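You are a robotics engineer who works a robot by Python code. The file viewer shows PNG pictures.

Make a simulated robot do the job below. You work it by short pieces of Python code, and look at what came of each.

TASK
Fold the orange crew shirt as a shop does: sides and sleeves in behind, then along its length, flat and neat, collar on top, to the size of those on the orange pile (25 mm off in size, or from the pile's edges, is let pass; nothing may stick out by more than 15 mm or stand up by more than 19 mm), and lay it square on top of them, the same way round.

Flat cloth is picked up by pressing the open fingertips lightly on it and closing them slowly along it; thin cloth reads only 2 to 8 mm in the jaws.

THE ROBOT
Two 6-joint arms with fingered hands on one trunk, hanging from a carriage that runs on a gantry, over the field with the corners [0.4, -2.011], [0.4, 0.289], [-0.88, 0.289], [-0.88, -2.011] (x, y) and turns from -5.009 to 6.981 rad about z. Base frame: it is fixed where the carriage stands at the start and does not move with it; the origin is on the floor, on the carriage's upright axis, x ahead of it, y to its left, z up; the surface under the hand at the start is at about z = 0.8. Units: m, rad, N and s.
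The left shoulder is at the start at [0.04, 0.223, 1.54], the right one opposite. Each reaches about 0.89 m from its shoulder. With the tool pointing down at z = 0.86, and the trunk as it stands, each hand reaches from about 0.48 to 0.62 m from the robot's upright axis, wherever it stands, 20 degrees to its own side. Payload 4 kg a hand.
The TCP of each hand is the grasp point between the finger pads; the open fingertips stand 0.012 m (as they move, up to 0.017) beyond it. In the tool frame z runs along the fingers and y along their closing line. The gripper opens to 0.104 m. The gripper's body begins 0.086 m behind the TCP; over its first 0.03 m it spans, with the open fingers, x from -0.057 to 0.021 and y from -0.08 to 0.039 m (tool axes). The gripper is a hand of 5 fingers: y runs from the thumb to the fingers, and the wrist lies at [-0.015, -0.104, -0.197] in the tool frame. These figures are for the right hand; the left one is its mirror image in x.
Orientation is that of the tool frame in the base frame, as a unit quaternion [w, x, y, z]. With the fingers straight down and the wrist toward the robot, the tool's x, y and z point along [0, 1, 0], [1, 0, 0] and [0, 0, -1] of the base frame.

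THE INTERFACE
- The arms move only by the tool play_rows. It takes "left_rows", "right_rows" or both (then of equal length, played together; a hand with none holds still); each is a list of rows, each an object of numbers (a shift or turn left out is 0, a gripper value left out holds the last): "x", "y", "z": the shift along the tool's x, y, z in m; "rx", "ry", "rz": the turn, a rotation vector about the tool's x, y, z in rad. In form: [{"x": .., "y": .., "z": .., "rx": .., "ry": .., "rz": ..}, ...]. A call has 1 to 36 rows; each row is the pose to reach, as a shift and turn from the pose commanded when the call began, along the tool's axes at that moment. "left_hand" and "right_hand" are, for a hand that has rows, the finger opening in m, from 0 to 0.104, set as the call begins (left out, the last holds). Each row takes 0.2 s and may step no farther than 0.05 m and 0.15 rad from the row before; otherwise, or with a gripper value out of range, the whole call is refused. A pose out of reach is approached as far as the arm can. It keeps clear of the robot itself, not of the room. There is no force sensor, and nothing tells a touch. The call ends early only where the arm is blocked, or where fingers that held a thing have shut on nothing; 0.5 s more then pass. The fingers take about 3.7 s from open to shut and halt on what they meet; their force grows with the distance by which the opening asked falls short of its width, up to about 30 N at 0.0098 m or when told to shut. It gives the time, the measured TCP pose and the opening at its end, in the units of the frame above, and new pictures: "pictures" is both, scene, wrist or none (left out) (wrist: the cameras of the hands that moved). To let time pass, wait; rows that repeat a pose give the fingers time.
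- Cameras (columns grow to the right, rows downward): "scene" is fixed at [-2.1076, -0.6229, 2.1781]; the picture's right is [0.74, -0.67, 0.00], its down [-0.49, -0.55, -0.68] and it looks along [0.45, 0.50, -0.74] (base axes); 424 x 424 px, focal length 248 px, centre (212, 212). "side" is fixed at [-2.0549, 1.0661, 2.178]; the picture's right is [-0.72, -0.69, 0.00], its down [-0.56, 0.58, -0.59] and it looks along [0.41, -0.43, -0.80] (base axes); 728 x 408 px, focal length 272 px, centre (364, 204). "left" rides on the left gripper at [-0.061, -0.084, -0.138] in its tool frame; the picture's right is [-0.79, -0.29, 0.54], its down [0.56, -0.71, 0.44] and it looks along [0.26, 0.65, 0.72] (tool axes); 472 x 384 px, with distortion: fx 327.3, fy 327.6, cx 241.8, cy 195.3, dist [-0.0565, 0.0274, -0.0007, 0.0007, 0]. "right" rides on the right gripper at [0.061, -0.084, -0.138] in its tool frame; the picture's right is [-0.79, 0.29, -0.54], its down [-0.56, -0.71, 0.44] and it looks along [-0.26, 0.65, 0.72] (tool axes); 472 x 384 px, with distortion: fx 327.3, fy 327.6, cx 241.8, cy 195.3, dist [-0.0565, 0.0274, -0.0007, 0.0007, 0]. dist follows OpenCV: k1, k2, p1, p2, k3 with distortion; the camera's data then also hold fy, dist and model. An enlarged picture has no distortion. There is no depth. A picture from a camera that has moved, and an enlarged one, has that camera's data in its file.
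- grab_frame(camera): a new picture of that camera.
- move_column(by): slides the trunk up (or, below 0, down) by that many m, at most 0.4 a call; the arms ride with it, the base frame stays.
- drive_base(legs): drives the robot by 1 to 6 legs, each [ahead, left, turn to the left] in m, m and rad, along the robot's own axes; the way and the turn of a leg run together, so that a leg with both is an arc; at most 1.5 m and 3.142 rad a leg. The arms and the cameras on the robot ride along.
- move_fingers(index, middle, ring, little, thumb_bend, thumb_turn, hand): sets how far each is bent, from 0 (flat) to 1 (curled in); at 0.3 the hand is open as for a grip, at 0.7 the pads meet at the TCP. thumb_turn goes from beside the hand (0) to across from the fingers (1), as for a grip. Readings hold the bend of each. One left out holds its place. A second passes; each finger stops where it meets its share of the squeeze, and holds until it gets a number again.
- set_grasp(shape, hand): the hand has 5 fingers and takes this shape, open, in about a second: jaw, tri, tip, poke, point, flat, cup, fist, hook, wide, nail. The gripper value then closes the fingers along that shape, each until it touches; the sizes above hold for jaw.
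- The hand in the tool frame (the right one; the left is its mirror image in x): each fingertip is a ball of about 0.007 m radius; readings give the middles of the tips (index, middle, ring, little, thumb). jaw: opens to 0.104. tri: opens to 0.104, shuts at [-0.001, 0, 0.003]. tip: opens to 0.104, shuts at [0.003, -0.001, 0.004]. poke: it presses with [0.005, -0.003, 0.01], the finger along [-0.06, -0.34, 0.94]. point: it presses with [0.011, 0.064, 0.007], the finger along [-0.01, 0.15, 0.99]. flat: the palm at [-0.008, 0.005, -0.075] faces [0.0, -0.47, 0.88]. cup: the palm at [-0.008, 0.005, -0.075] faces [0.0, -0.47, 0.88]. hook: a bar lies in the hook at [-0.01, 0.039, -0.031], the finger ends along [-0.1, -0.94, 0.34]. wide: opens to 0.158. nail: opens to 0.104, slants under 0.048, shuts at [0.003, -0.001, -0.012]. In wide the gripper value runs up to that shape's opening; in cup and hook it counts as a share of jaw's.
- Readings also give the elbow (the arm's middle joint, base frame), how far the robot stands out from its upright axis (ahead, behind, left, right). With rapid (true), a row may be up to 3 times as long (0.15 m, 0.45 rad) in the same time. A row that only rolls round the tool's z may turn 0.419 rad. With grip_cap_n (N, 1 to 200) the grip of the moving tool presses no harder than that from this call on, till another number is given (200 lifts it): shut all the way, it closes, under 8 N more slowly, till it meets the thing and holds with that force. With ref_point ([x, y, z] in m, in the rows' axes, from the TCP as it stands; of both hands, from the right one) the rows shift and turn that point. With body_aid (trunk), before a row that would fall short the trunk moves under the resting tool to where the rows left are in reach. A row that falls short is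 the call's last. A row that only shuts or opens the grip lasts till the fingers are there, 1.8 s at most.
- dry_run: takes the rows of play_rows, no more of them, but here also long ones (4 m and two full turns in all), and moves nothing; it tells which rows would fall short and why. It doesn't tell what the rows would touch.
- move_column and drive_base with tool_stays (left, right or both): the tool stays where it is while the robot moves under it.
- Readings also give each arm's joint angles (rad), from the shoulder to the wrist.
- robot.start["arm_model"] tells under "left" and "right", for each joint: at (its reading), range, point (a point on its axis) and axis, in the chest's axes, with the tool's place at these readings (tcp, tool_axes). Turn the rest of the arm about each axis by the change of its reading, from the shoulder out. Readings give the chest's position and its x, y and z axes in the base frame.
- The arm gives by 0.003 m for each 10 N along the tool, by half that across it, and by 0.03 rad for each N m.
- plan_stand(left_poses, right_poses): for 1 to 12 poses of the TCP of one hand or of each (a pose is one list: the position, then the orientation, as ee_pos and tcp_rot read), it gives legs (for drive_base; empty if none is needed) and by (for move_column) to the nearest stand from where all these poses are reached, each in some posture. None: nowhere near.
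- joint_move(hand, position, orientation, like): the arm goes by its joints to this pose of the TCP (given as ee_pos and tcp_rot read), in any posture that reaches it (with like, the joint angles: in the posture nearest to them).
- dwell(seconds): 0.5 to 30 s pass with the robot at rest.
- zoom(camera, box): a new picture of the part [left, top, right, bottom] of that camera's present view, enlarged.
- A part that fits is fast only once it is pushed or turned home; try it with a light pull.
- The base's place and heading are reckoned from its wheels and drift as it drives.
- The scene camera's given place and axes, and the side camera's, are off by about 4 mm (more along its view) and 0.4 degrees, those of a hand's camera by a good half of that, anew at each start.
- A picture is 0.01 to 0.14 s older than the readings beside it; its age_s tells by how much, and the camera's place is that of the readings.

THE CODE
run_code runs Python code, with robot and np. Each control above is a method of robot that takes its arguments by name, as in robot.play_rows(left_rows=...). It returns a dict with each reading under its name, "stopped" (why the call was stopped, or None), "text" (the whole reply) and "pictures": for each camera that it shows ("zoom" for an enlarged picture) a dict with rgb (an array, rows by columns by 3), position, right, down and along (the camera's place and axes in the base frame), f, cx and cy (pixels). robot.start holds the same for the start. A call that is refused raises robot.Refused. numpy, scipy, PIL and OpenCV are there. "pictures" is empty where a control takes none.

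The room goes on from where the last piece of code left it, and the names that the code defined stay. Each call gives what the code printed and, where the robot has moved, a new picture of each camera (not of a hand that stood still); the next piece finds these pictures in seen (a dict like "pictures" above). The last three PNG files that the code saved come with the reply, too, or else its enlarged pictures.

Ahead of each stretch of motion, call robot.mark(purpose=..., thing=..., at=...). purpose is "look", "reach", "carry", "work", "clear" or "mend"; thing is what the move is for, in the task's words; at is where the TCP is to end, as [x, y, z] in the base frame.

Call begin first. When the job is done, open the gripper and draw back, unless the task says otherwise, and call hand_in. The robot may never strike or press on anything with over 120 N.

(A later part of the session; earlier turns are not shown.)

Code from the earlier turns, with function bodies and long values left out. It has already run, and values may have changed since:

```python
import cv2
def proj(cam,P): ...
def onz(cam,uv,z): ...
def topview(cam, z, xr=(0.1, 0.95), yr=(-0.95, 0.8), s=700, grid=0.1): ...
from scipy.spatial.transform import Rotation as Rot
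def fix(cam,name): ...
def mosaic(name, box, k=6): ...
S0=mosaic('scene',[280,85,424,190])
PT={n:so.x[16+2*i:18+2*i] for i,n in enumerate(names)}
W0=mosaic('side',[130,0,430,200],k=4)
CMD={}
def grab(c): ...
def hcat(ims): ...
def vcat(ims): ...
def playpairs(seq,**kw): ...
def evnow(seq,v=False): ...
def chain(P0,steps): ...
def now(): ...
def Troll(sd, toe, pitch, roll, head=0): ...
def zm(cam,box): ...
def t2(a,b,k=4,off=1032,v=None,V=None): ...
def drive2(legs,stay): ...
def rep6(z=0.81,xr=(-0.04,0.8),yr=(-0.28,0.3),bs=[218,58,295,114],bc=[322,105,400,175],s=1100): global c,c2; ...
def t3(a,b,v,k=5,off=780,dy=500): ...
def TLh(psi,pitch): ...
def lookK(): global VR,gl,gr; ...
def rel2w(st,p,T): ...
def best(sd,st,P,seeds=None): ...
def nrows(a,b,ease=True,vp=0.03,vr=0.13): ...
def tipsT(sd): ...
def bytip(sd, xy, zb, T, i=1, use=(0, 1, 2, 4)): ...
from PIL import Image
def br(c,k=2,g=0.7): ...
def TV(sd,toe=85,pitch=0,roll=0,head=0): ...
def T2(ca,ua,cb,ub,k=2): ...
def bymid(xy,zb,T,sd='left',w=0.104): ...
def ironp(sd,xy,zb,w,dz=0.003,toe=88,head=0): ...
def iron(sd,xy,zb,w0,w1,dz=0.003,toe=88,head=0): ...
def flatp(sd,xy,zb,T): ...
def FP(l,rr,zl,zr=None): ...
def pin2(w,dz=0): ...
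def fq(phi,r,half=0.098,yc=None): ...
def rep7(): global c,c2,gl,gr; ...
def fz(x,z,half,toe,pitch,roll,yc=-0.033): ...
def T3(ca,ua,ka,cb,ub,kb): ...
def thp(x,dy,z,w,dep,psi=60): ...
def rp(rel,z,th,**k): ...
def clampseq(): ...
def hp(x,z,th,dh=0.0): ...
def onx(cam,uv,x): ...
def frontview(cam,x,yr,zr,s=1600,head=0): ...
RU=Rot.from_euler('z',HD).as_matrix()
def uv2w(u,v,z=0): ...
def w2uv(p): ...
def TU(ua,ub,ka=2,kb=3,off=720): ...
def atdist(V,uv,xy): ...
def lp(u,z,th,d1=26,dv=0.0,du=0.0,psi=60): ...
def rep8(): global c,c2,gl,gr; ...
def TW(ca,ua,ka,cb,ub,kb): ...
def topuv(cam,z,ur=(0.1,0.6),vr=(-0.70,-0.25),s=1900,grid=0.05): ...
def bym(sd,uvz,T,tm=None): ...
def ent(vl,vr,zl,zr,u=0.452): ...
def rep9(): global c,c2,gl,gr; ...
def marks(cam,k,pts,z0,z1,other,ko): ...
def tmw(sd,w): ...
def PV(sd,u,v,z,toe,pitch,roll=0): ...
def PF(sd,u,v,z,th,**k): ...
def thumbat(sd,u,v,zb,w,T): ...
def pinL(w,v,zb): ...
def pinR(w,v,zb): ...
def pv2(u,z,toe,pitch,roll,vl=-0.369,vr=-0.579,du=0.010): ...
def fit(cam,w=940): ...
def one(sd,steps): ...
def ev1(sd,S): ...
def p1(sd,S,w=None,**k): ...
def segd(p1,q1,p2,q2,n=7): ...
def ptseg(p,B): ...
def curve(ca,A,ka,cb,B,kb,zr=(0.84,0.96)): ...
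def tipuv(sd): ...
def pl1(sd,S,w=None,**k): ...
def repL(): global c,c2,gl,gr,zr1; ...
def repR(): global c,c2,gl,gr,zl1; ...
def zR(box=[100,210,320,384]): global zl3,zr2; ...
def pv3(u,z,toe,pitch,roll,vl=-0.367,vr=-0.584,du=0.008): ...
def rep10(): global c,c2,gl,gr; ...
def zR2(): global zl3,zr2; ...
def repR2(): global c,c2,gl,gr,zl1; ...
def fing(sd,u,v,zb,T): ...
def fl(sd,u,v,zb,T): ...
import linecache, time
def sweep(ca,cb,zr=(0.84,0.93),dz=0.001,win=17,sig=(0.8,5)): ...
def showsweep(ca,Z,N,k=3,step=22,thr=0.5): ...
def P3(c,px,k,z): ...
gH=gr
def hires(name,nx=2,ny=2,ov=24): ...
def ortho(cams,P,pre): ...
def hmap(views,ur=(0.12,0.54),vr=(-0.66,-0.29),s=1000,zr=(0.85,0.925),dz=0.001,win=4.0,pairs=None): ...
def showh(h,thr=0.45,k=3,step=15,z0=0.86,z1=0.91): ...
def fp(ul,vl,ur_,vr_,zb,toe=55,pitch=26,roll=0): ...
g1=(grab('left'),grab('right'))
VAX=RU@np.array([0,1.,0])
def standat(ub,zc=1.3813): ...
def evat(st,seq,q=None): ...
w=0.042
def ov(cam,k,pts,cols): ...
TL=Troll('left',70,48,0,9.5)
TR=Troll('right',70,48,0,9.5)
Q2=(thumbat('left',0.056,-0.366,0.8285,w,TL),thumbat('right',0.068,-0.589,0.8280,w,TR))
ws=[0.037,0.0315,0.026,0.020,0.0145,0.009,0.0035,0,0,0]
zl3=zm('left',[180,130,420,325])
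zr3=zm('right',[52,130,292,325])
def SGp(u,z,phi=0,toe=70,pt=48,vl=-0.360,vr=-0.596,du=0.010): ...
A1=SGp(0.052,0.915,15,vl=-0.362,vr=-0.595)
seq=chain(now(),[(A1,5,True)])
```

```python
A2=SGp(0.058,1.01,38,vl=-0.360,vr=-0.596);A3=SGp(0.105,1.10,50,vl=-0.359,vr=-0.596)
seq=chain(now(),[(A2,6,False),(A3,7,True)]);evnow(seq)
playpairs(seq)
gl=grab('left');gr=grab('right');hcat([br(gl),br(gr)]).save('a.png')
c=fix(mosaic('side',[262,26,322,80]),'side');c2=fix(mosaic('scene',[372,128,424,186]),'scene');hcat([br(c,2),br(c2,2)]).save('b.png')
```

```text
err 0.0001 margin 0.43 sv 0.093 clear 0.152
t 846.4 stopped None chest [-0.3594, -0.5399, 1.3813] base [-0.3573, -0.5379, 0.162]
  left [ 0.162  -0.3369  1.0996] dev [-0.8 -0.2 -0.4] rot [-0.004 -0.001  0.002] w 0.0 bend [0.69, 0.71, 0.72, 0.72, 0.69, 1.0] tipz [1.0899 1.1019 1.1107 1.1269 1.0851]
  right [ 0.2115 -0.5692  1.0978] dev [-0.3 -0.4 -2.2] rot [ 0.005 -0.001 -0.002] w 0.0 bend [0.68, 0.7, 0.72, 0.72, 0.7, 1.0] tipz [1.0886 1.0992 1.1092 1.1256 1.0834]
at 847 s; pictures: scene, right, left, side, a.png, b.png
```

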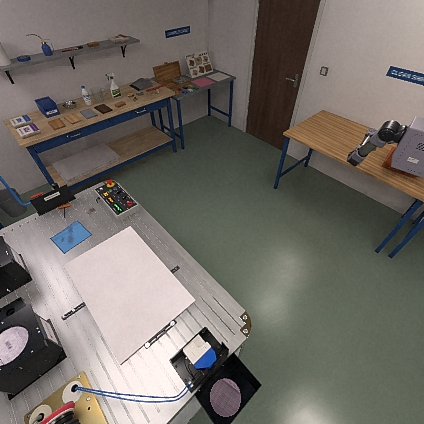

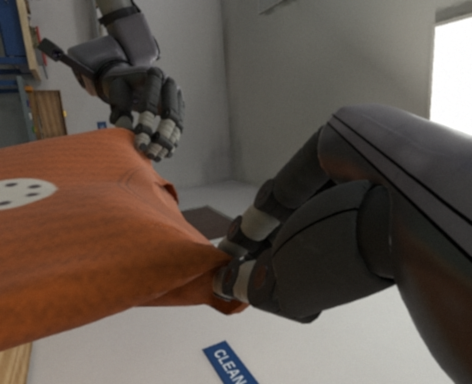

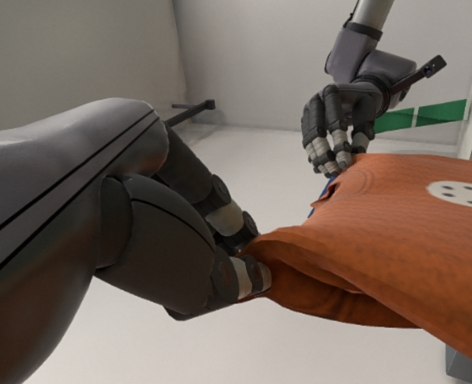

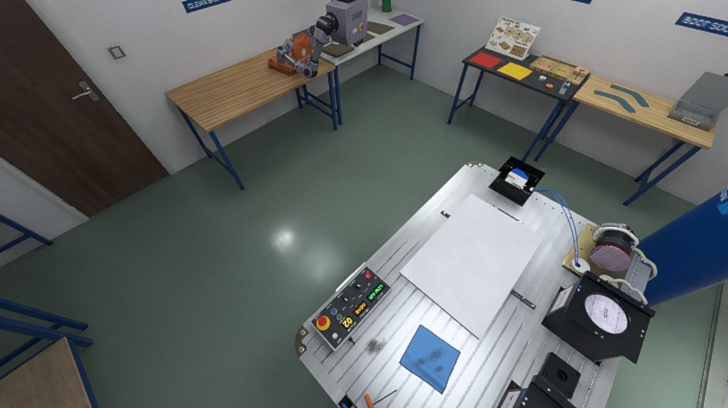

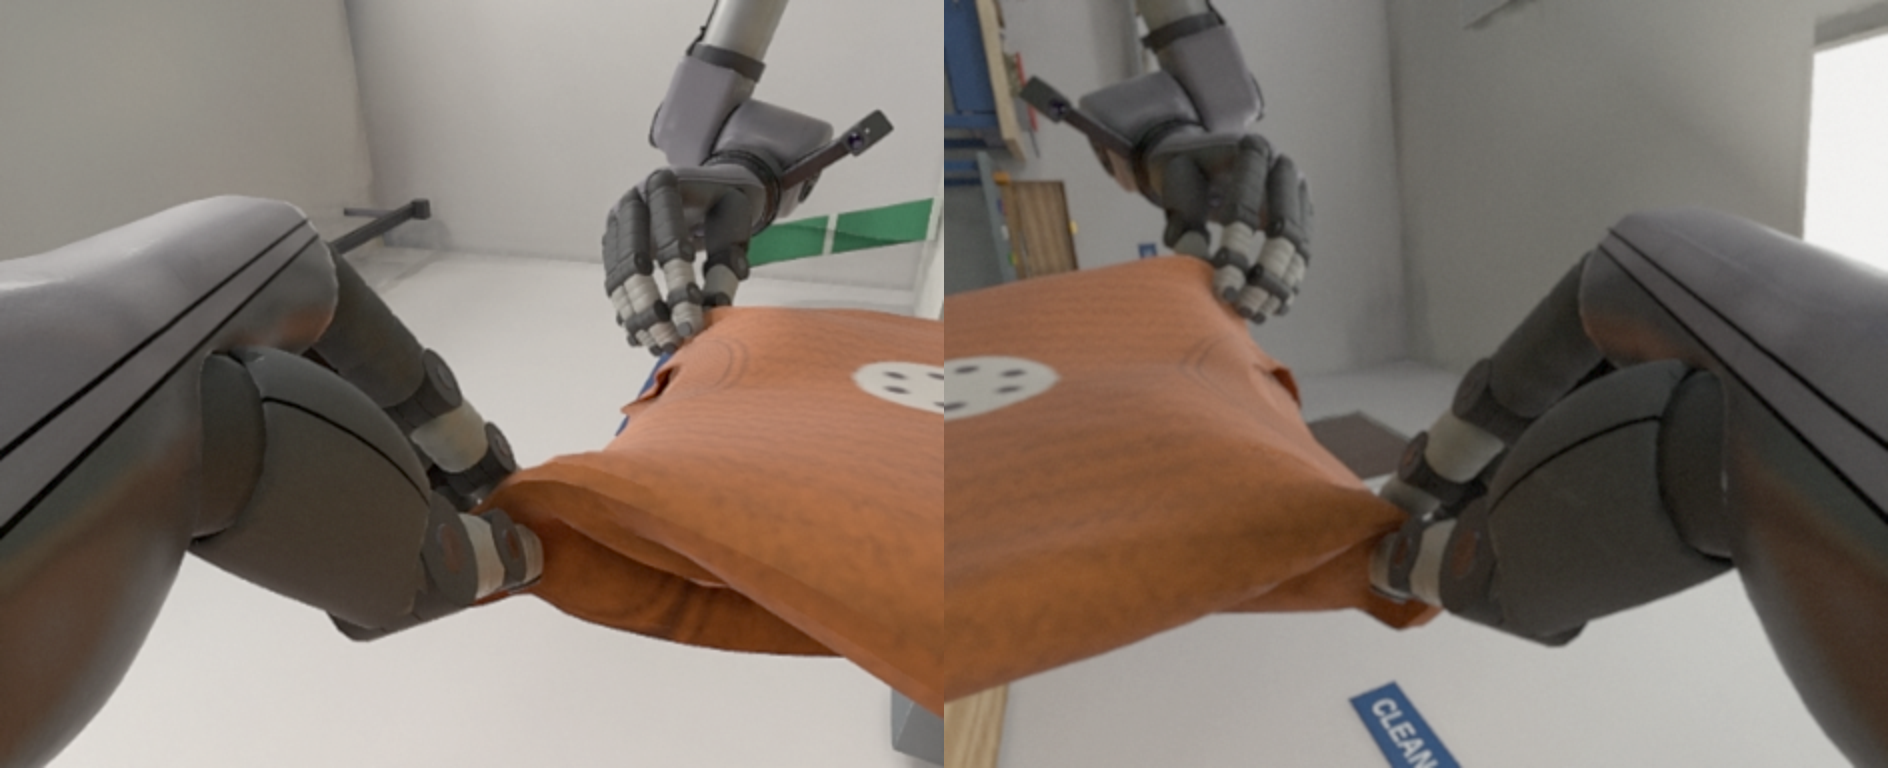

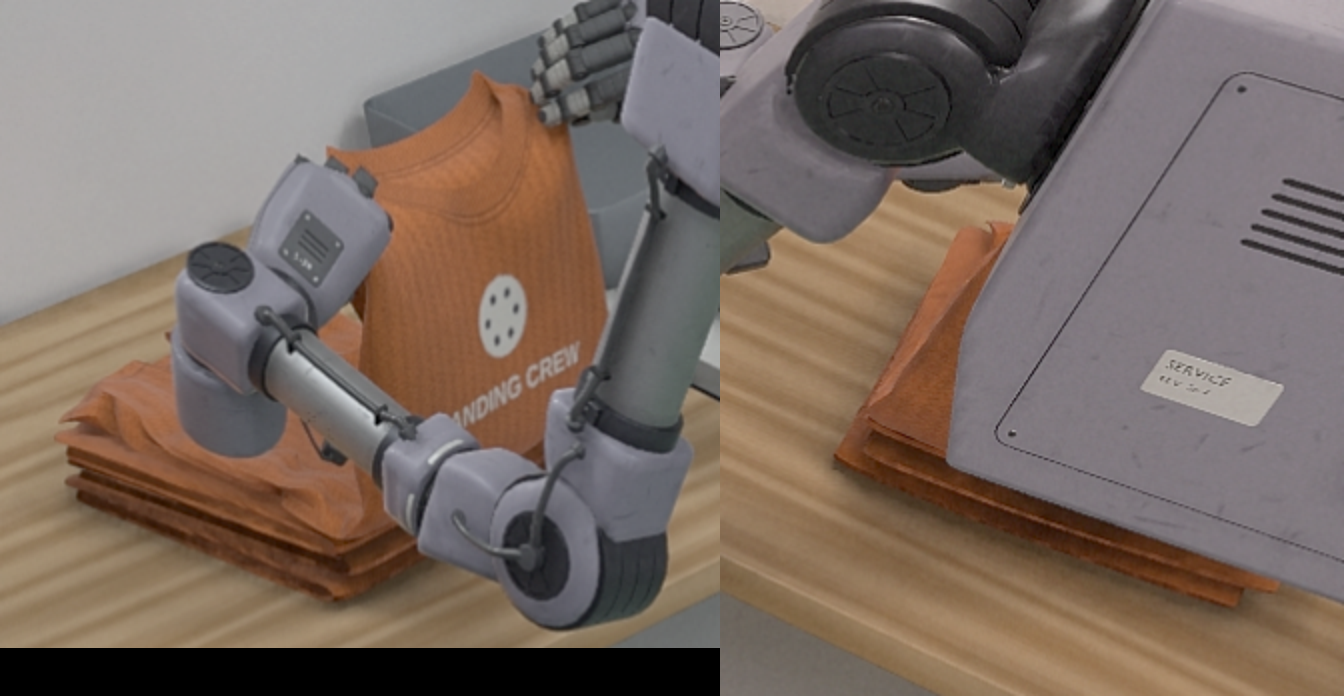

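```python
A4=SGp(0.155,1.158,52,vl=-0.358,vr=-0.596)
seq=chain(now(),[(A4,5,True)]);evnow(seq)
playpairs(seq)
c=fix(mosaic('side',[262,26,322,80]),'side');c2=fix(mosaic('scene',[372,128,424,186]),'scene');hcat([br(c,3),br(c2,2)]).save('b.png')
q=evat(standat(-0.35),[A4]);q=evat(standat(-0.25),[A4],q)
B1=SGp(0.32,1.03,35,vl=-0.358,vr=-0.596);q=evat(standat(-0.25),chain(A4,[(B1,8,True)]),q)
q=evat(standat(-0.15),[B1],q);q=evat(standat(-0.05),[B1],q);q=evat(standat(-0.05),chain(B1,[(SGp(0.475,0.895,0,pt=42),8,True)]),q)
```

```text
err 0.0000 margin 0.50 sv 0.101 clear 0.156
t 848.1 stopped None chest [-0.3592, -0.54, 1.3813] base [-0.3573, -0.5379, 0.162]
  left [ 0.2113 -0.3276  1.1577] dev [-0.7 -0.1 -0.3] rot [ 0.003 -0.001  0.004] w 0.0 bend [0.69, 0.71, 0.72, 0.72, 0.69, 1.0] tipz [1.1479 1.1603 1.1694 1.1857 1.1434]
  right [ 0.261  -0.5617  1.1559] dev [-0.1 -1.1 -2.1] rot [-0.001  0.004  0.001] w 0.0 bend [0.68, 0.7, 0.72, 0.72, 0.7, 1.0] tipz [1.1466 1.1575 1.1678 1.1843 1.1418]
err 0.0000 margin 0.54 sv 0.101 clear 0.156
err 0.0000 margin 0.26 sv 0.067 clear 0.156
err 0.0000 margin 0.31 sv 0.075 clear 0.156
err 0.0000 margin 0.55 sv 0.105 clear 0.156
err 0.0000 margin 0.44 sv 0.093 clear 0.156
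err 0.0000 margin 0.37 sv 0.085 clear 0.152
at 849 s; pictures: scene, right, left, side, b.png
```

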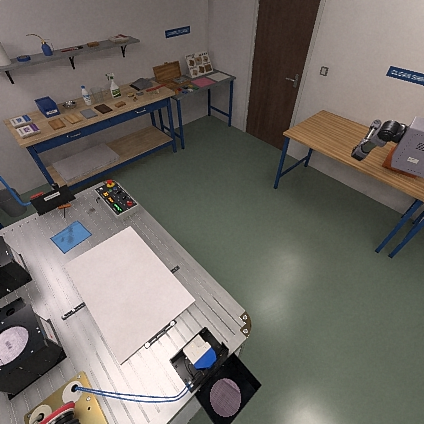

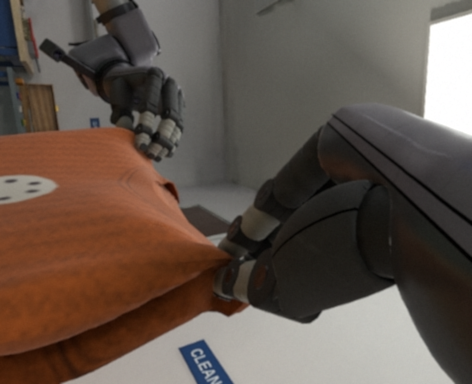

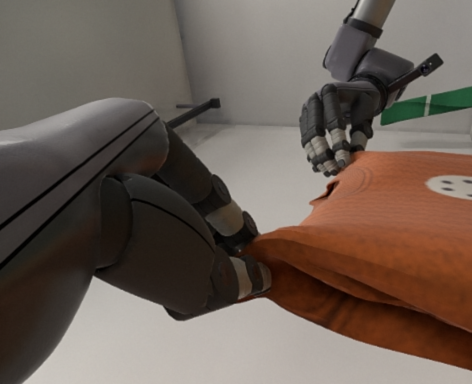

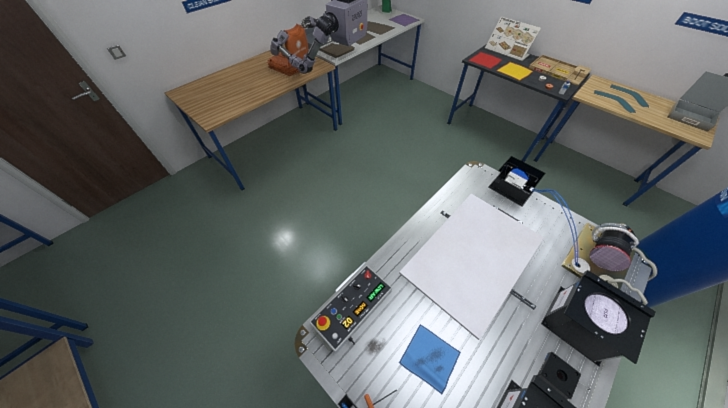

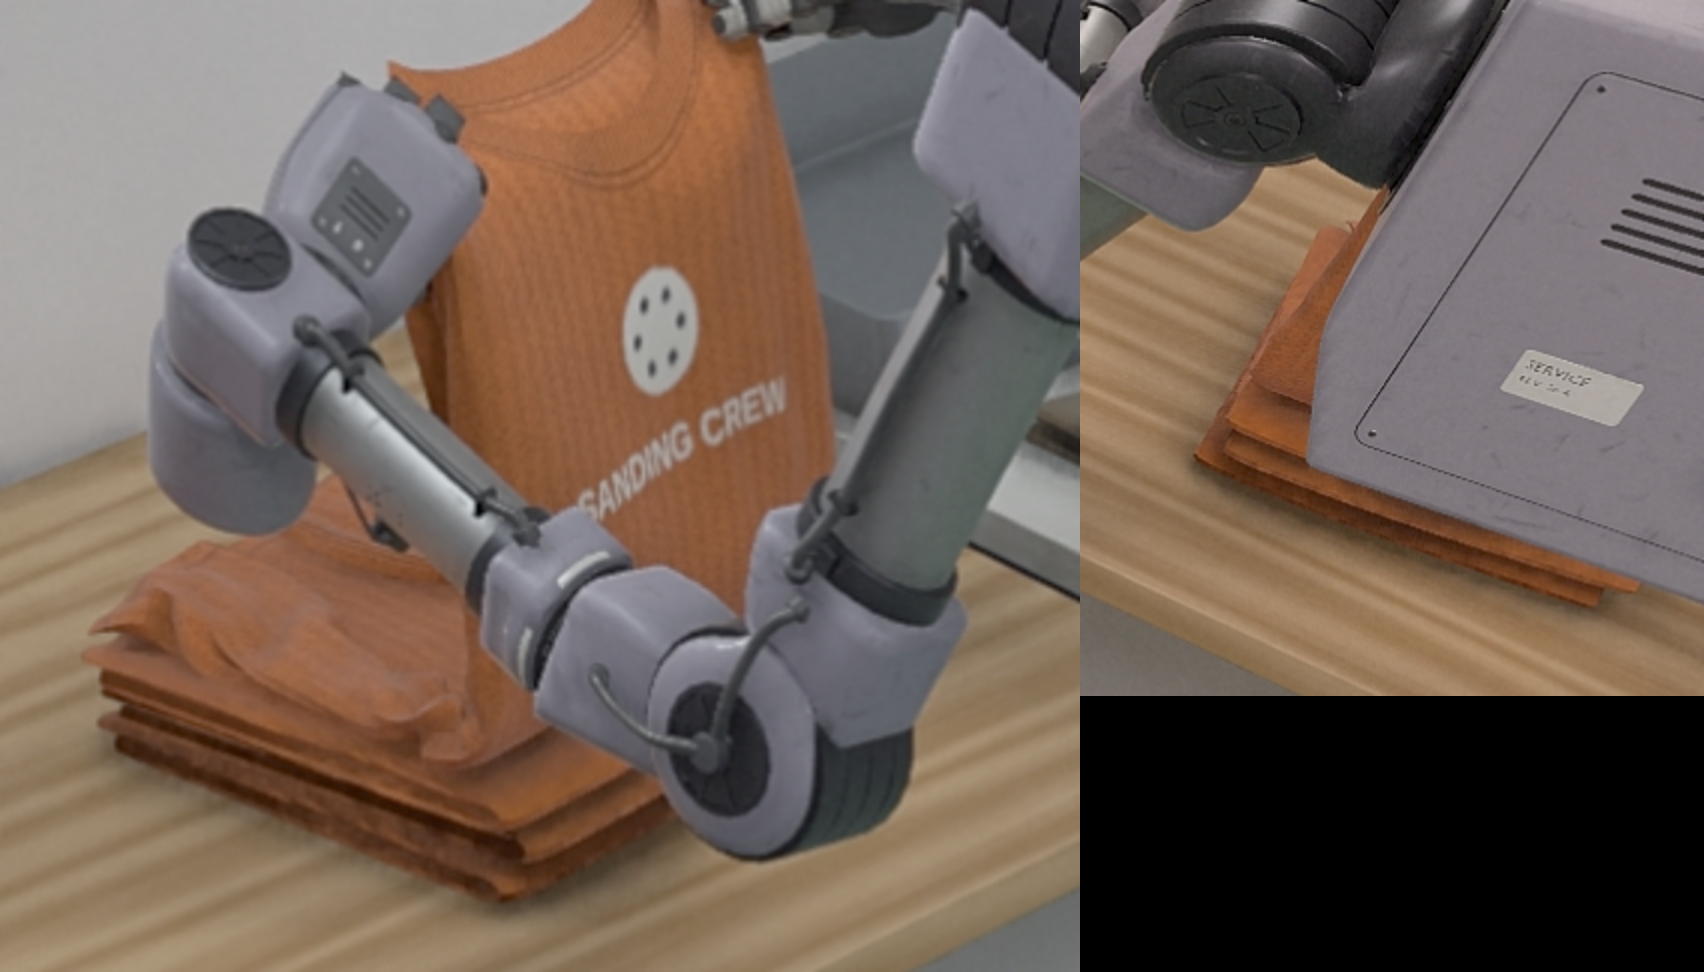

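```python
zs_=fix(mosaic('side',[270,58,304,80]),'side');br(zs_,6).save('a.png')
def onv(cam,px,v):
    d=cam['along']+(px[0]-cam['cx'])/cam['f']*cam['right']+(px[1]-cam['cy'])/cam['f']*cam['down'];o=w2uv(cam['position']);d=w2uv(d);t=(v-o[1])/d[1];return (o+t*d).round(3)
for nm,px in [('bend bottom',(470,765)),('bend up',(470,700)),('edge up',(468,620)),('edge up2',(447,420)),('edge up3',(450,260)),('pile corner',(525,835)),('hem corner',(90,632)),('pile far corner',(82,655)),('lump top',(440,697))]:print(nm,onv(c,np.array(px)/3,-0.345))
for nm,px in [('logo',(660,330)),('neck',(610,187))]:print(nm,onv(c,np.array(px)/3,-0.492))
for u in (0.14,0.15,0.16,0.17):
    d=[];
    for px in [(660,330),(610,187),(585,505),(787,390)]:
        p=np.array(px)/3;dd=c['along']+(p[0]-c['cx'])/c['f']*c['right']+(p[1]-c['cy'])/c['f']*c['down'];o_=w2uv(c['position']);dd=w2uv(dd);d.append((o_+(u-o_[0])/dd[0]*dd).round(3).tolist())
    print(u,d)
```

```text
bend bottom [ 0.198 -0.345  0.872]
bend up [ 0.186 -0.345  0.909]
edge up [ 0.174 -0.345  0.954]
edge up2 [ 0.157 -0.345  1.055]
edge up3 [ 0.13  -0.345  1.135]
pile corner [ 0.167 -0.345  0.844]
hem corner [ 0.484 -0.345  0.865]
pile far corner [ 0.496 -0.345  0.849]
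lump top [ 0.209 -0.345  0.905]
logo [ 0.151 -0.492  1.047]
neck [ 0.168 -0.492  1.11 ]
0.14 [[0.14, -0.482, 1.053], [0.14, -0.466, 1.125], [0.14, -0.408, 0.995], [0.14, -0.564, 0.995]]
0.15 [[0.15, -0.491, 1.047], [0.15, -0.475, 1.12], [0.15, -0.417, 0.989], [0.15, -0.573, 0.989]]
0.16 [[0.16, -0.5, 1.042], [0.16, -0.484, 1.115], [0.16, -0.427, 0.983], [0.16, -0.583, 0.983]]
0.17 [[0.17, -0.51, 1.036], [0.17, -0.494, 1.109], [0.17, -0.436, 0.977], [0.17, -0.593, 0.977]]
at 849 s; pictures: a.png
```

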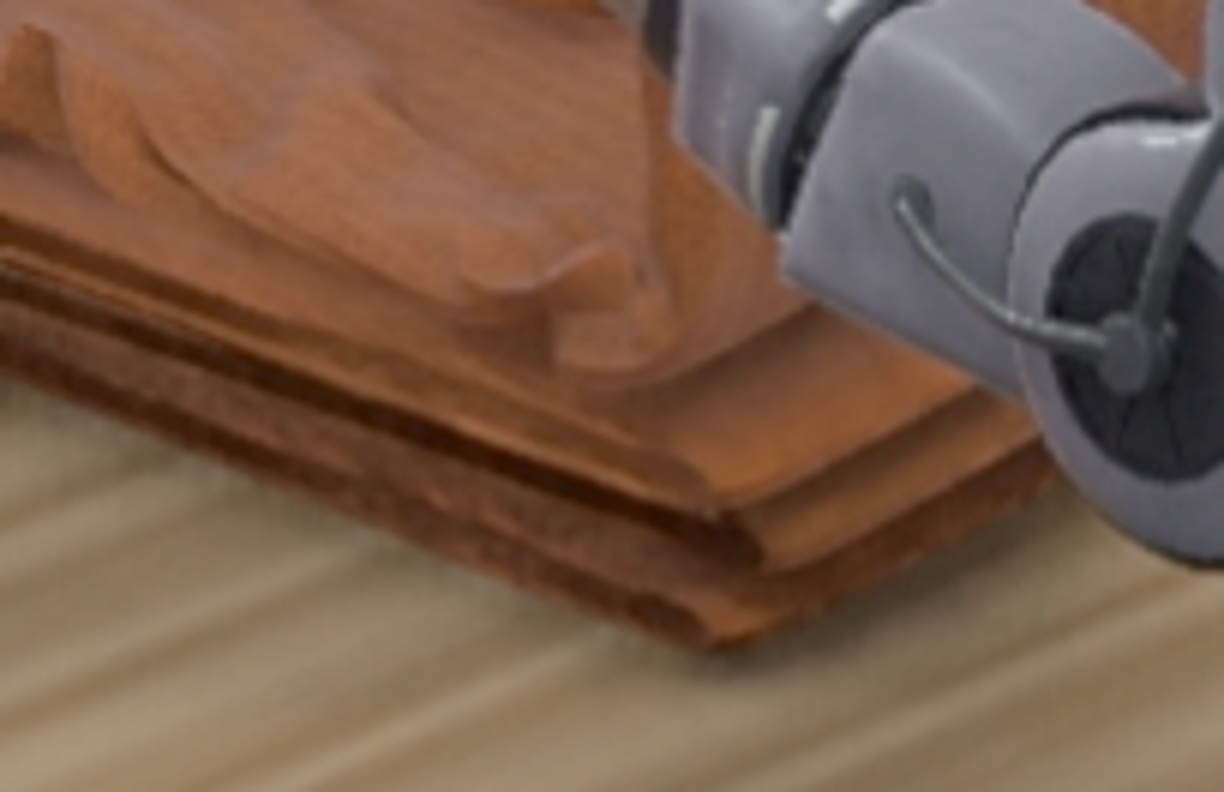

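```python
cams=[k for k,v in globals().items() if isinstance(v,dict) and 'rgb' in v]
print([(k,globals()[k]['rgb'].shape[:2]) for k in cams if k[0].isupper()])
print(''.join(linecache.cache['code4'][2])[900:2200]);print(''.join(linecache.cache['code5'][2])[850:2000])
topview(fix(S0,'scene'),0.803,xr=(0.05,0.9),yr=(-0.3,0.65),s=1000).save('a.png')
hcat([topuv(A_,0.86,ur=(0.1,0.58),vr=(-0.66,-0.29),s=2000) for A_ in ([fix(W0,'side')])]).save('b.png')
```

```text
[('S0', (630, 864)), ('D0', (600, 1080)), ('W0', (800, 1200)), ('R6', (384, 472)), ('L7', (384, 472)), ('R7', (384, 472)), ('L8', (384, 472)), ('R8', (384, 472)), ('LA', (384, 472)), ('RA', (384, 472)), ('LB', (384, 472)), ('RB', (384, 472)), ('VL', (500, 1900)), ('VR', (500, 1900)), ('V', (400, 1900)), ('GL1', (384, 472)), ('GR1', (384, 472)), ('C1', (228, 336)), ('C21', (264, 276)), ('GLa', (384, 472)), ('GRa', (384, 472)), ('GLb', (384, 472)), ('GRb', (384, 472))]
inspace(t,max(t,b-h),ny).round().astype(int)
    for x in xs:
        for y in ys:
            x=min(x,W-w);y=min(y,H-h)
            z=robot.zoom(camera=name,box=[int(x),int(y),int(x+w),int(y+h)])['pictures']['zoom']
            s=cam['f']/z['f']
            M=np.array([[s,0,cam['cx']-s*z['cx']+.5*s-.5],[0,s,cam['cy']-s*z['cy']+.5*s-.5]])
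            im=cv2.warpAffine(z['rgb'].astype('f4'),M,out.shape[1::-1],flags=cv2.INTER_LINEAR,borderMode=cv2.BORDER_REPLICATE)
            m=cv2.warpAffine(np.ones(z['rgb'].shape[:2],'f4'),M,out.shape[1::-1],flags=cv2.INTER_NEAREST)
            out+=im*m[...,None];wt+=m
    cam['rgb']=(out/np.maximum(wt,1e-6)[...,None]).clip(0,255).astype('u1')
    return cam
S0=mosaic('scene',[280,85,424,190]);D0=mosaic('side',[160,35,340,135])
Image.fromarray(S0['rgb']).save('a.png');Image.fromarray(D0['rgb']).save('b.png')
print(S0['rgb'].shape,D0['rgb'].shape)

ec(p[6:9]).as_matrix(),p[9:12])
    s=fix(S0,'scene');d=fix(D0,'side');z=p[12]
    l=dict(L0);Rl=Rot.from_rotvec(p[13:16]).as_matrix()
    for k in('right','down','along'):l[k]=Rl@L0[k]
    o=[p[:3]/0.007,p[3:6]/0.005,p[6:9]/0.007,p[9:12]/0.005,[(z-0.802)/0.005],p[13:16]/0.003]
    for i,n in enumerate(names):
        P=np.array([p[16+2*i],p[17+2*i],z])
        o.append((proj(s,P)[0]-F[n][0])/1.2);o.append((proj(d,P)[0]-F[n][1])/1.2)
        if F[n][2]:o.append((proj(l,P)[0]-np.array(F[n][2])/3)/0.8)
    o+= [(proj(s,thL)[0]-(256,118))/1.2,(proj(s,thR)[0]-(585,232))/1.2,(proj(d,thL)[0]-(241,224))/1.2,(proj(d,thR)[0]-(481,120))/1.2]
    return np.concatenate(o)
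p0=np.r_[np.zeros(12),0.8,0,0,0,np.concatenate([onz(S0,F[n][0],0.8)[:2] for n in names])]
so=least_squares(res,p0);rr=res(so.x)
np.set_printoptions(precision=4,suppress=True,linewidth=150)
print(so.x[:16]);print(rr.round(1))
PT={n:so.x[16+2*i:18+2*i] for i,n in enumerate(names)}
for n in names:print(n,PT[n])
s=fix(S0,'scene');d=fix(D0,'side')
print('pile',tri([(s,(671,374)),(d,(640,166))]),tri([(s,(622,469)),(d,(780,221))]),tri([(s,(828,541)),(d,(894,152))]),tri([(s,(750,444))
at 849 s; pictures: a.png, b.png
```

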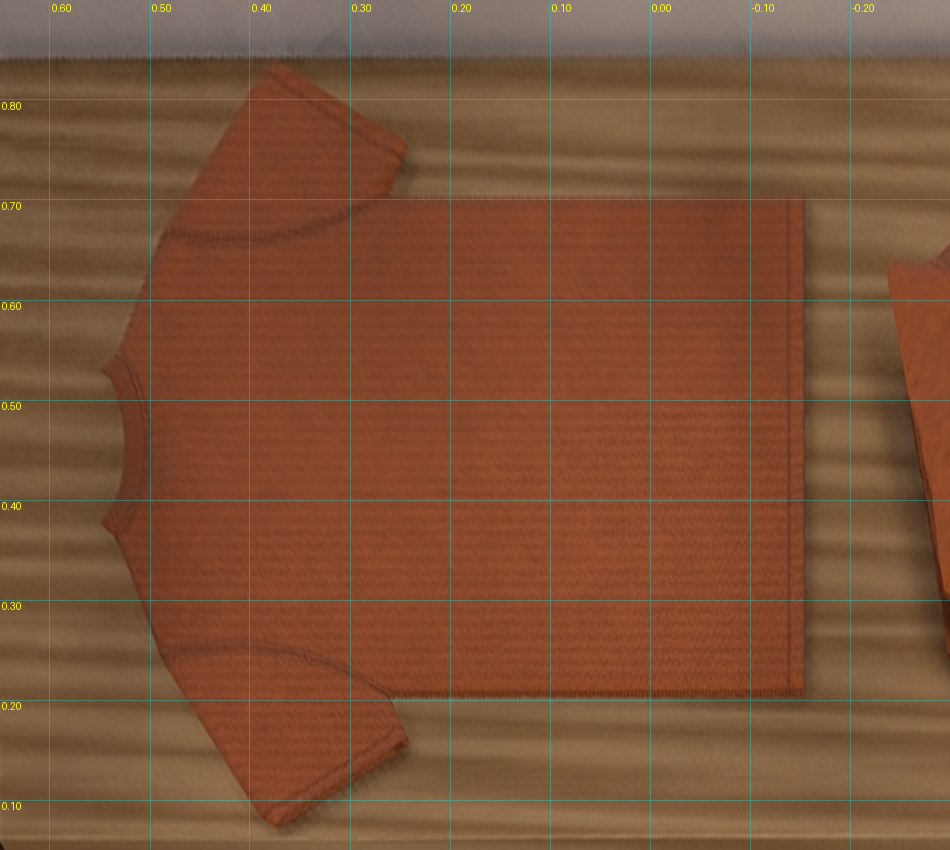

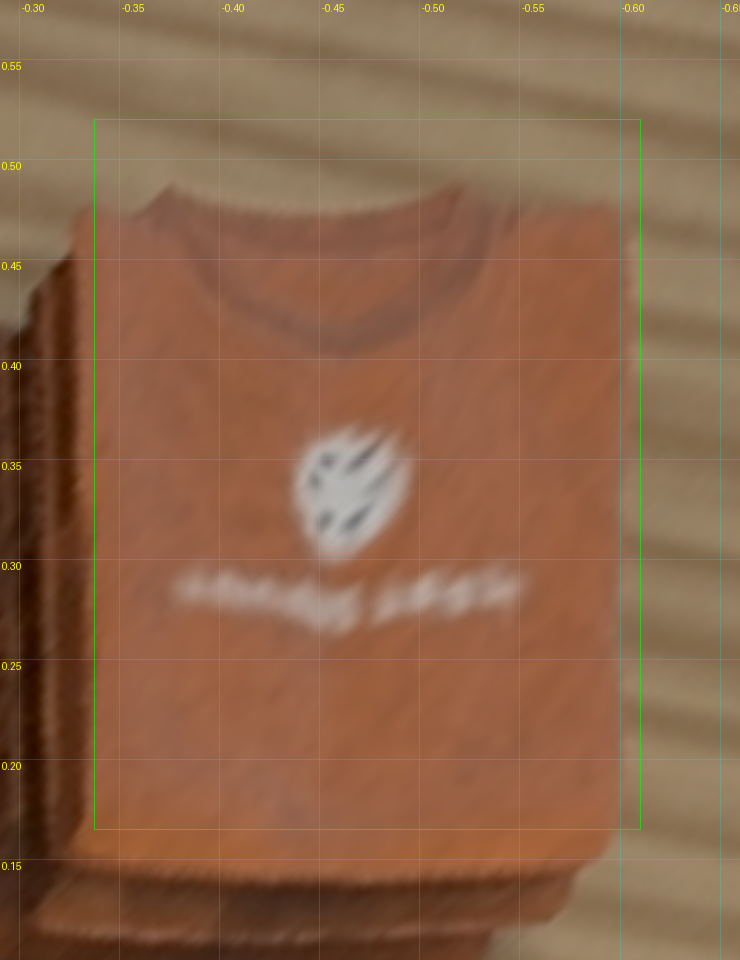

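```python
for n in PT:print(n,PT[n].round(3),end='; ')
print()
zs2=fix(mosaic('scene',[376,150,398,180]),'scene');zs_=fix(mosaic('side',[262,50,306,80]),'side')
hcat([br(zs_,4),br(zs2,4)]).save('a.png')
print(w2uv(CMD['left'][0]),w2uv(CMD['right'][0]))
print(TW(zs_,(0,0),4,zs2,(0,0),4) if 0 else '')
for px in [(1255-1080,375),(1250-1080,355),(1290-1080,275),(1230-1080,415),(1322-1080,228)]:
    print(px,[w2uv(onz(c2,np.array(px)/2,z)).round(3).tolist() for z in (0.85,0.88,0.92,1.0)])
```

```text
fso [0.84  0.378]; fsl [0.754 0.242]; fap [0.708 0.26 ]; fsh [0.665 0.49 ]; fco [0.533 0.549]; nco [0.377 0.549]; nsh [0.243 0.489]; nso [0.071 0.378]; nsl [0.16  0.243]; nap [0.203 0.258]; nh [ 0.213 -0.153]; fh [ 0.701 -0.151]; 
[ 0.155 -0.358  1.158] [ 0.165 -0.596  1.158]

(175, 375) [[0.244, -0.343, 0.85], [0.189, -0.341, 0.88], [0.116, -0.339, 0.92], [-0.031, -0.335, 1.0]]
(170, 355) [[0.269, -0.334, 0.85], [0.214, -0.332, 0.88], [0.14, -0.33, 0.92], [-0.008, -0.326, 1.0]]
(210, 275) [[0.402, -0.332, 0.85], [0.344, -0.33, 0.88], [0.266, -0.329, 0.92], [0.11, -0.325, 1.0]]
(150, 415) [[0.179, -0.341, 0.85], [0.126, -0.339, 0.88], [0.054, -0.337, 0.92], [-0.088, -0.333, 1.0]]
(242, 228) [[0.489, -0.336, 0.85], [0.428, -0.334, 0.88], [0.348, -0.332, 0.92], [0.186, -0.328, 1.0]]
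at 849 s; pictures: a.png
```

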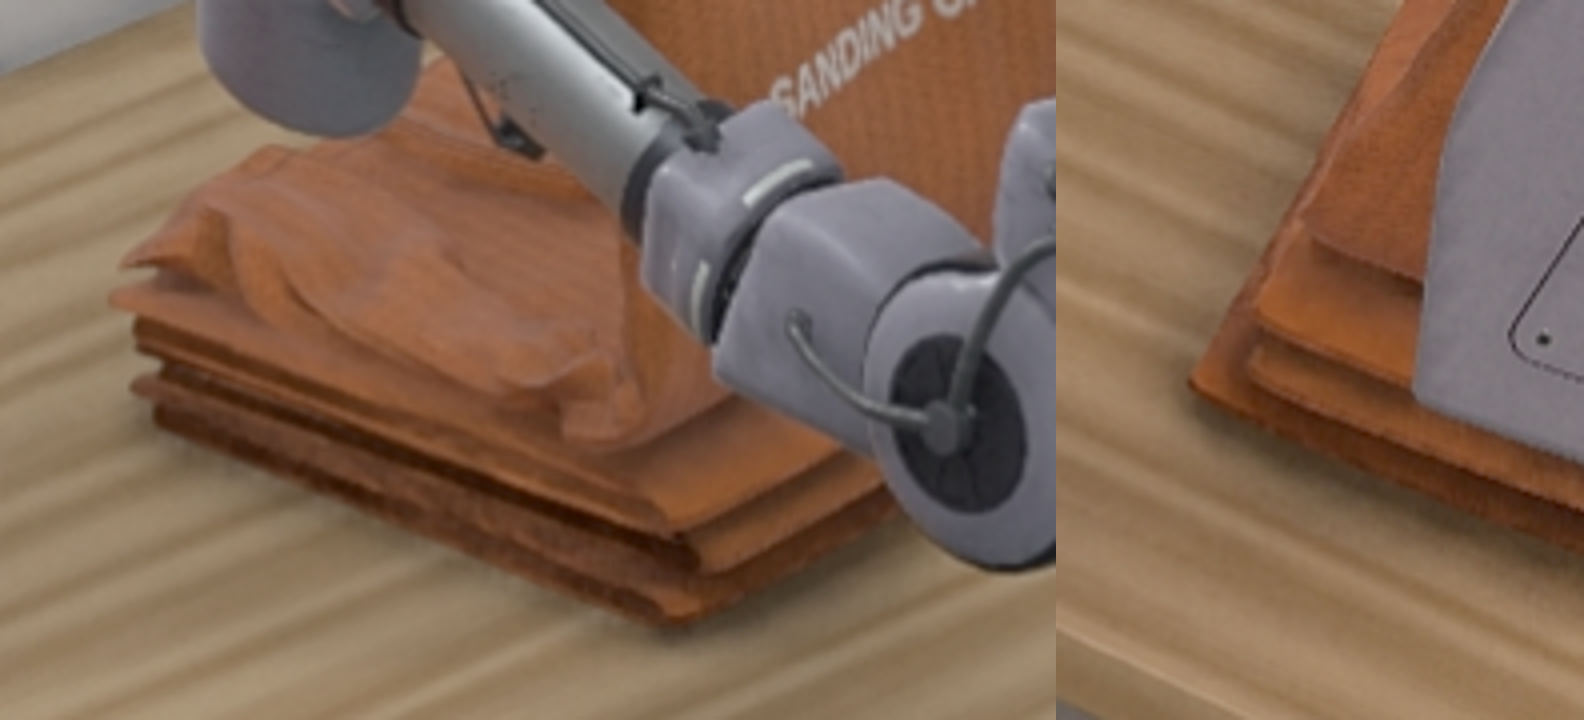

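```python
allc={k:v for k,v in globals().items() if isinstance(v,dict) and 'rgb' in v and 'along' in v}
print([k for k in allc])
s=1000
def rect(cam,P):
    uv,dep=proj(cam,P);h,w=cam['rgb'].shape[:2];m=(uv[...,0]>1)&(uv[...,0]<w-1)&(uv[...,1]>1)&(uv[...,1]<h-1)&(dep>0.03)
    if cam.get('dist') is not None:
        d=P-cam['position'];m&=np.hypot(d@cam['right'],d@cam['down'])/np.maximum(dep,1e-6)<1.1
    im=cv2.remap(cam['rgb'],(uv[...,0]-.5).astype('f4'),(uv[...,1]-.5).astype('f4'),cv2.INTER_CUBIC).astype('f4');im[~m]=0;return im
Y=-0.17+(np.arange(int(0.55*s))+.5)/s;X=0.60-(np.arange(int(0.30*s))+.5)/s
Pm=np.stack([np.tile(X,(len(Y),1)),np.tile(Y[:,None],(1,len(X))),np.full((len(Y),len(X)),0.804)],-1)
ims=[]
for k in ('L0','R0','R1','R3','R4','L3','L4'):
    if k in allc:ims.append(Image.fromarray((rect(allc[k],Pm).clip(0,255)/255)**0.7*255 if 0 else ((rect(allc[k],Pm).clip(0,255)/255)**0.7*255).astype('u1')))
hcat(ims[:6]).save('a.png')
```

```text
['z1', 'z2', 'S0', 'D0', 'W0', 'c', 'c2', 'c3', 'c4', 'gl', 'gr', 'gr0', 'R6', 'L7', 'R7', 'L8', 'R8', 'zl', 'zr', 'LA', 'RA', 'LB', 'RB', 'g', 'zLr', 'zRl', 'zLl', 'zRr', 'zs', 'VL', 'VR', 'z3', 'gl0', 'z10', 'V', 'a1', 'a2', 'b1', 'b2', 'b3', 'a3', 'a4', 'z0', 'GL1', 'GR1', 'C1', 'C21', 'zl1', 'zl2', 'zr1', 'zr2', 'zl3', 'zsf', 'zl4', 'zs2', 'zr3', 'GLa', 'GRa', 'GLb', 'GRb', 'zb_r', 'zb_s', 'zb_c', 'za_r', 'za_s', 'za_c', 'gA', 'zA', 'gB', 'zB', 'zC', 'zD', 'gE', 'gF', 'gG', 'gH', 'zr_', 'zl_', 'cs', 'zs_']
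Traceback (most recent call last):
  File "code342", line 14, in <module>
    hcat(ims[:6]).save('a.png')
    ~~~~^^^^^^^^^
  File "code11", line 3, in hcat
    H=max(i.size[1] for i in ims);o=Image.new('RGB',(sum(i.size[0] for i in ims),H));x=0
ValueError: max() iterable argument is empty
at 849 s; pictures: none, as the robot has not moved
```

```python
E={k:globals()[k] for k in ('L0','R0','R1','R3','R4','L3','L4') if k in globals()}
print({k:type(v) for k,v in E.items()})
E['L0']=robot.start['pictures']['left'];E['R0']=robot.start['pictures']['right']
for k in ('R6','L7','R7','L8','R8'):E[k]=globals()[k]
ims=[]
for k,v in E.items():
    if isinstance(v,dict) and 'rgb' in v:print(k,v['position']);ims.append(Image.fromarray(((rect(v,Pm).clip(0,255)/255)**0.7*255).astype('u1')))
ims.append(Image.fromarray(((rect(fix(S0,'scene'),Pm).clip(0,255)/255)**0.7*255).astype('u1')))
vcat([hcat(ims[:4]),hcat(ims[4:])]).save('a.png')
```

```text
{'L0': <class 'tuple'>, 'R0': <class 'tuple'>, 'R1': <class 'tuple'>, 'R3': <class 'tuple'>, 'R4': <class 'tuple'>, 'L3': <class 'tuple'>, 'L4': <class 'tuple'>}
L0 [0.272  0.3759 1.2397]
R0 [0.539  0.0299 1.1318]
R6 [0.4297 0.0472 1.0387]
L7 [0.2016 0.0608 1.0261]
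R7 [0.6043 0.0752 1.0291]
L8 [0.3578 0.3321 1.0259]
R8 [ 0.3585 -0.0705  1.029 ]
at 849 s; pictures: a.png
```

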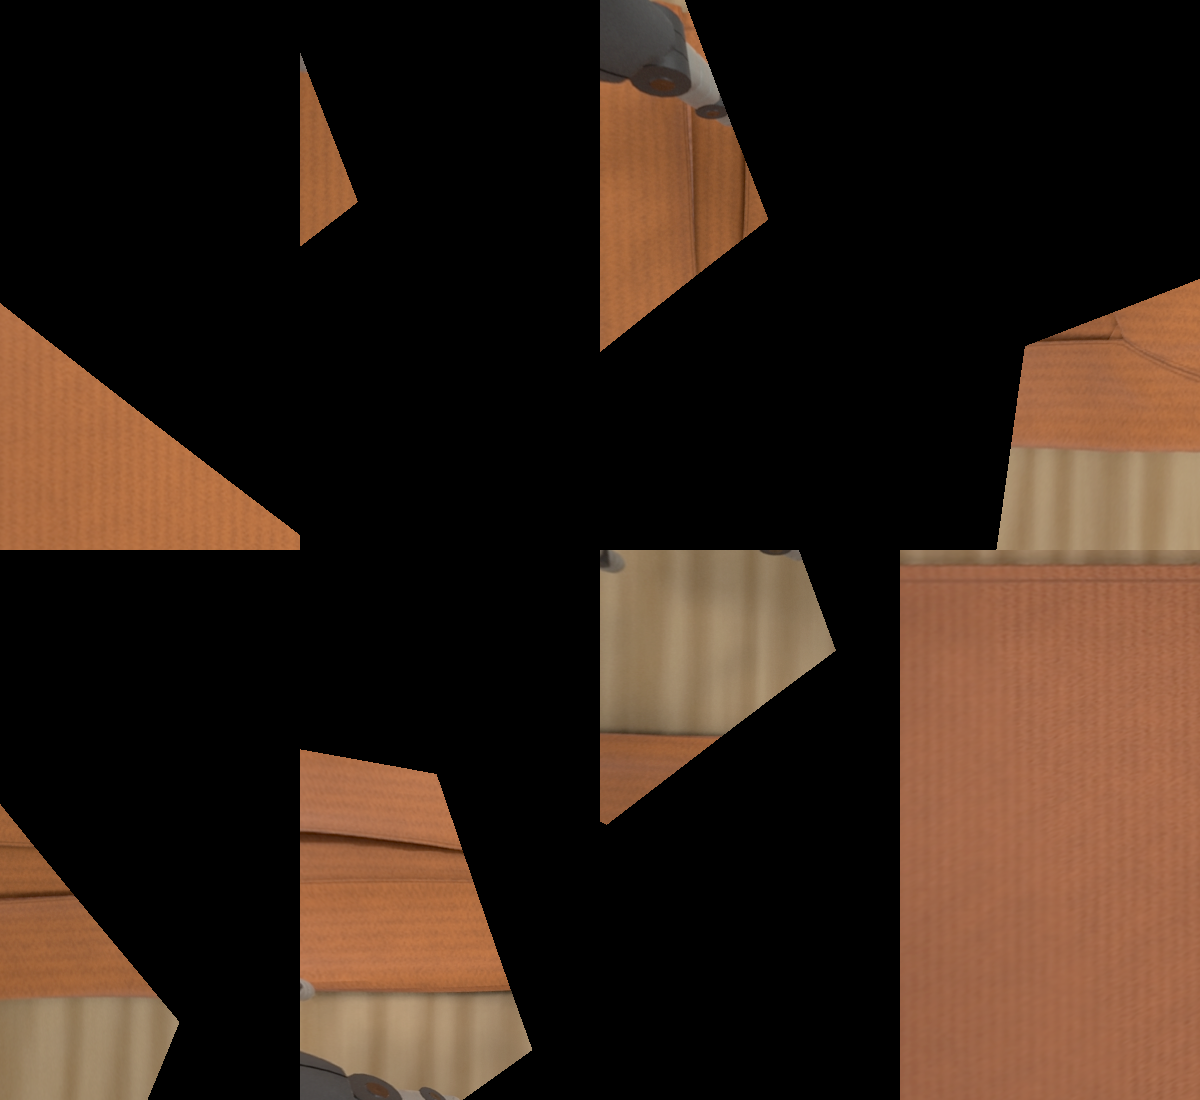

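```python
def hp(im):
    g=np.log(im.mean(2)+5);m=(im.mean(2)>5).astype('f4');b=cv2.GaussianBlur(g*m,(0,0),6)/np.maximum(cv2.GaussianBlur(m,(0,0),6),1e-3);h=(cv2.GaussianBlur(g*m,(0,0),0.8)/np.maximum(cv2.GaussianBlur(m,(0,0),0.8),1e-3)-b)*cv2.erode(m,np.ones((7,7)));return h.astype('f4')
Y=0.10+(np.arange(420)+.5)/s;X=0.66-(np.arange(360)+.5)/s
Pm=np.stack([np.tile(X,(len(Y),1)),np.tile(Y[:,None],(1,len(X))),np.full((len(Y),len(X)),0.804)],-1)
I0=hp(rect(E['L0'],Pm))
U=0.49-(np.arange(330)+.5)/s;Vv=-0.40-(np.arange(140)+.5)/s
Pn=np.stack(list(np.meshgrid(U,Vv,indexing='ij'))+[np.full((330,140),0.864)],-1)@RU.T
I1=hp(rect(gH,Pn));I2=hp(rect(g1[1],Pn));I3=hp(rect(g1[0],Pn))
def vis(h):return Image.fromarray((128+h*2500).clip(0,255).astype('u1')).convert('RGB').resize((h.shape[1]*2,h.shape[0]*2))
hcat([vis(I0),vis(I1),vis(I2),vis(I3)]).save('a.png')
def ac(I,y0,y1,x0,x1):
    t=I[y0:y1,x0:x1];t=t-t.mean(0);J=I-cv2.blur(I,(1,31));r=cv2.matchTemplate(J,t,cv2.TM_CCOEFF_NORMED);out=[]
    for _ in range(7):
        y,x=np.unravel_index(np.nanargmax(r),r.shape);out.append((int(y-y0),int(x-x0),round(float(r[y,x]),2)));r[max(0,y-4):y+5,max(0,x-4):x+5]=-1
    return out
print(ac(I0,260,320,120,180));print(ac(I2,240,300,40,100));print(ac(I1,150,210,30,85))
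for J in (I2,I3):
    t=J[235:305,35:105];t=t-t.mean(0);r=cv2.matchTemplate(I0-cv2.blur(I0,(1,31)),t,cv2.TM_CCOEFF_NORMED);r[~np.isfinite(r)]=0;r[np.abs(r)>0.99]=0;y,x=np.unravel_index(r.argmax(),r.shape);print(r.max(),Y[y+35],X[x+35])
```

```text
[(0, 0, 0.96), (-113, -104, 0.31), (-122, -6, 0.29), (-138, -90, 0.28), (-56, -39, 0.28), (9, -97, 0.28), (-46, 137, 0.28)]
[(0, 0, 0.74), (-18, 2, 0.33), (-12, -11, 0.32), (-41, 6, 0.32), (-30, -21, 0.32), (-23, 3, 0.32), (-24, -22, 0.31)]
[(0, 0, 0.77), (24, 9, 0.32), (19, 9, 0.3), (-1, -12, 0.28), (29, -5, 0.28), (23, -4, 0.25), (28, -17, 0.25)]
0.16185965 0.35650000000000004 0.3915
0.1457189 0.1865 0.48150000000000004
at 849 s; pictures: a.png
```

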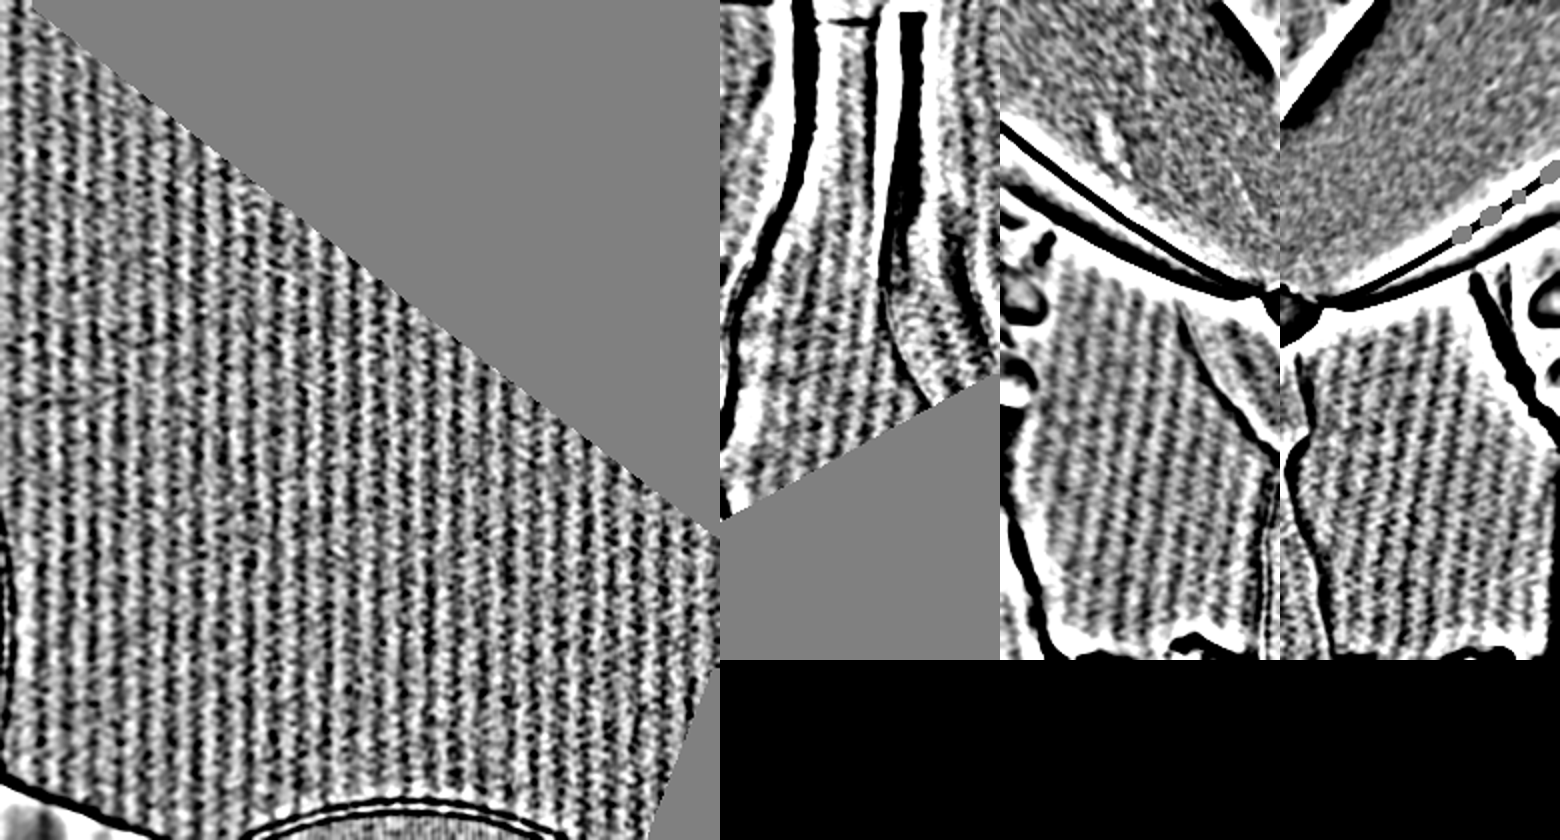

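```python
K1=SGp(0.06,1.135,58,vl=-0.358,vr=-0.596,du=0.005);K2=SGp(-0.015,1.075,62,vl=-0.358,vr=-0.596,du=0.0);K3=SGp(-0.06,1.035,64,vl=-0.358,vr=-0.596,du=0.0);K4=SGp(-0.09,1.01,64,vl=-0.358,vr=-0.596,du=0.0)
evnow(chain(now(),[(K1,4,False),(K2,4,False),(K3,3,True),(K4,2,True)]))
def rep11():
    global c,c2,gl,gr
    c=fix(mosaic('side',[262,34,330,84]),'side');c2=fix(mosaic('scene',[368,132,424,190]),'scene');hcat([br(c,3),br(c2,2)]).save('b.png')
seq=chain(now(),[(K1,5,False),(K2,6,True)])
robot.mark(purpose='work',thing='orange crew shirt: draw the lower half out to its length',at=[float(x) for x in K3[1][0]])
playpairs(seq);rep11()
```

```text
err 0.0000 margin 0.22 sv 0.104 clear 0.156
t 852.1 stopped None chest [-0.3591, -0.5399, 1.3814] base [-0.3573, -0.5379, 0.162]
  left [ 0.044  -0.3551  1.0739] dev [-0.3  0.5 -1.1] rot [-0.003 -0.003  0.008] w 0.0 bend [0.69, 0.71, 0.72, 0.72, 0.69, 1.0] tipz [1.064  1.0776 1.0878 1.1041 1.0607]
  right [ 0.0828 -0.5908  1.0731] dev [-0.8 -0.5 -1.9] rot [ 0.001  0.002 -0.003] w 0.0 bend [0.68, 0.7, 0.72, 0.72, 0.7, 1.0] tipz [1.0633 1.0759 1.0874 1.1037 1.0604]
at 852 s; pictures: scene, right, left, side, b.png
```

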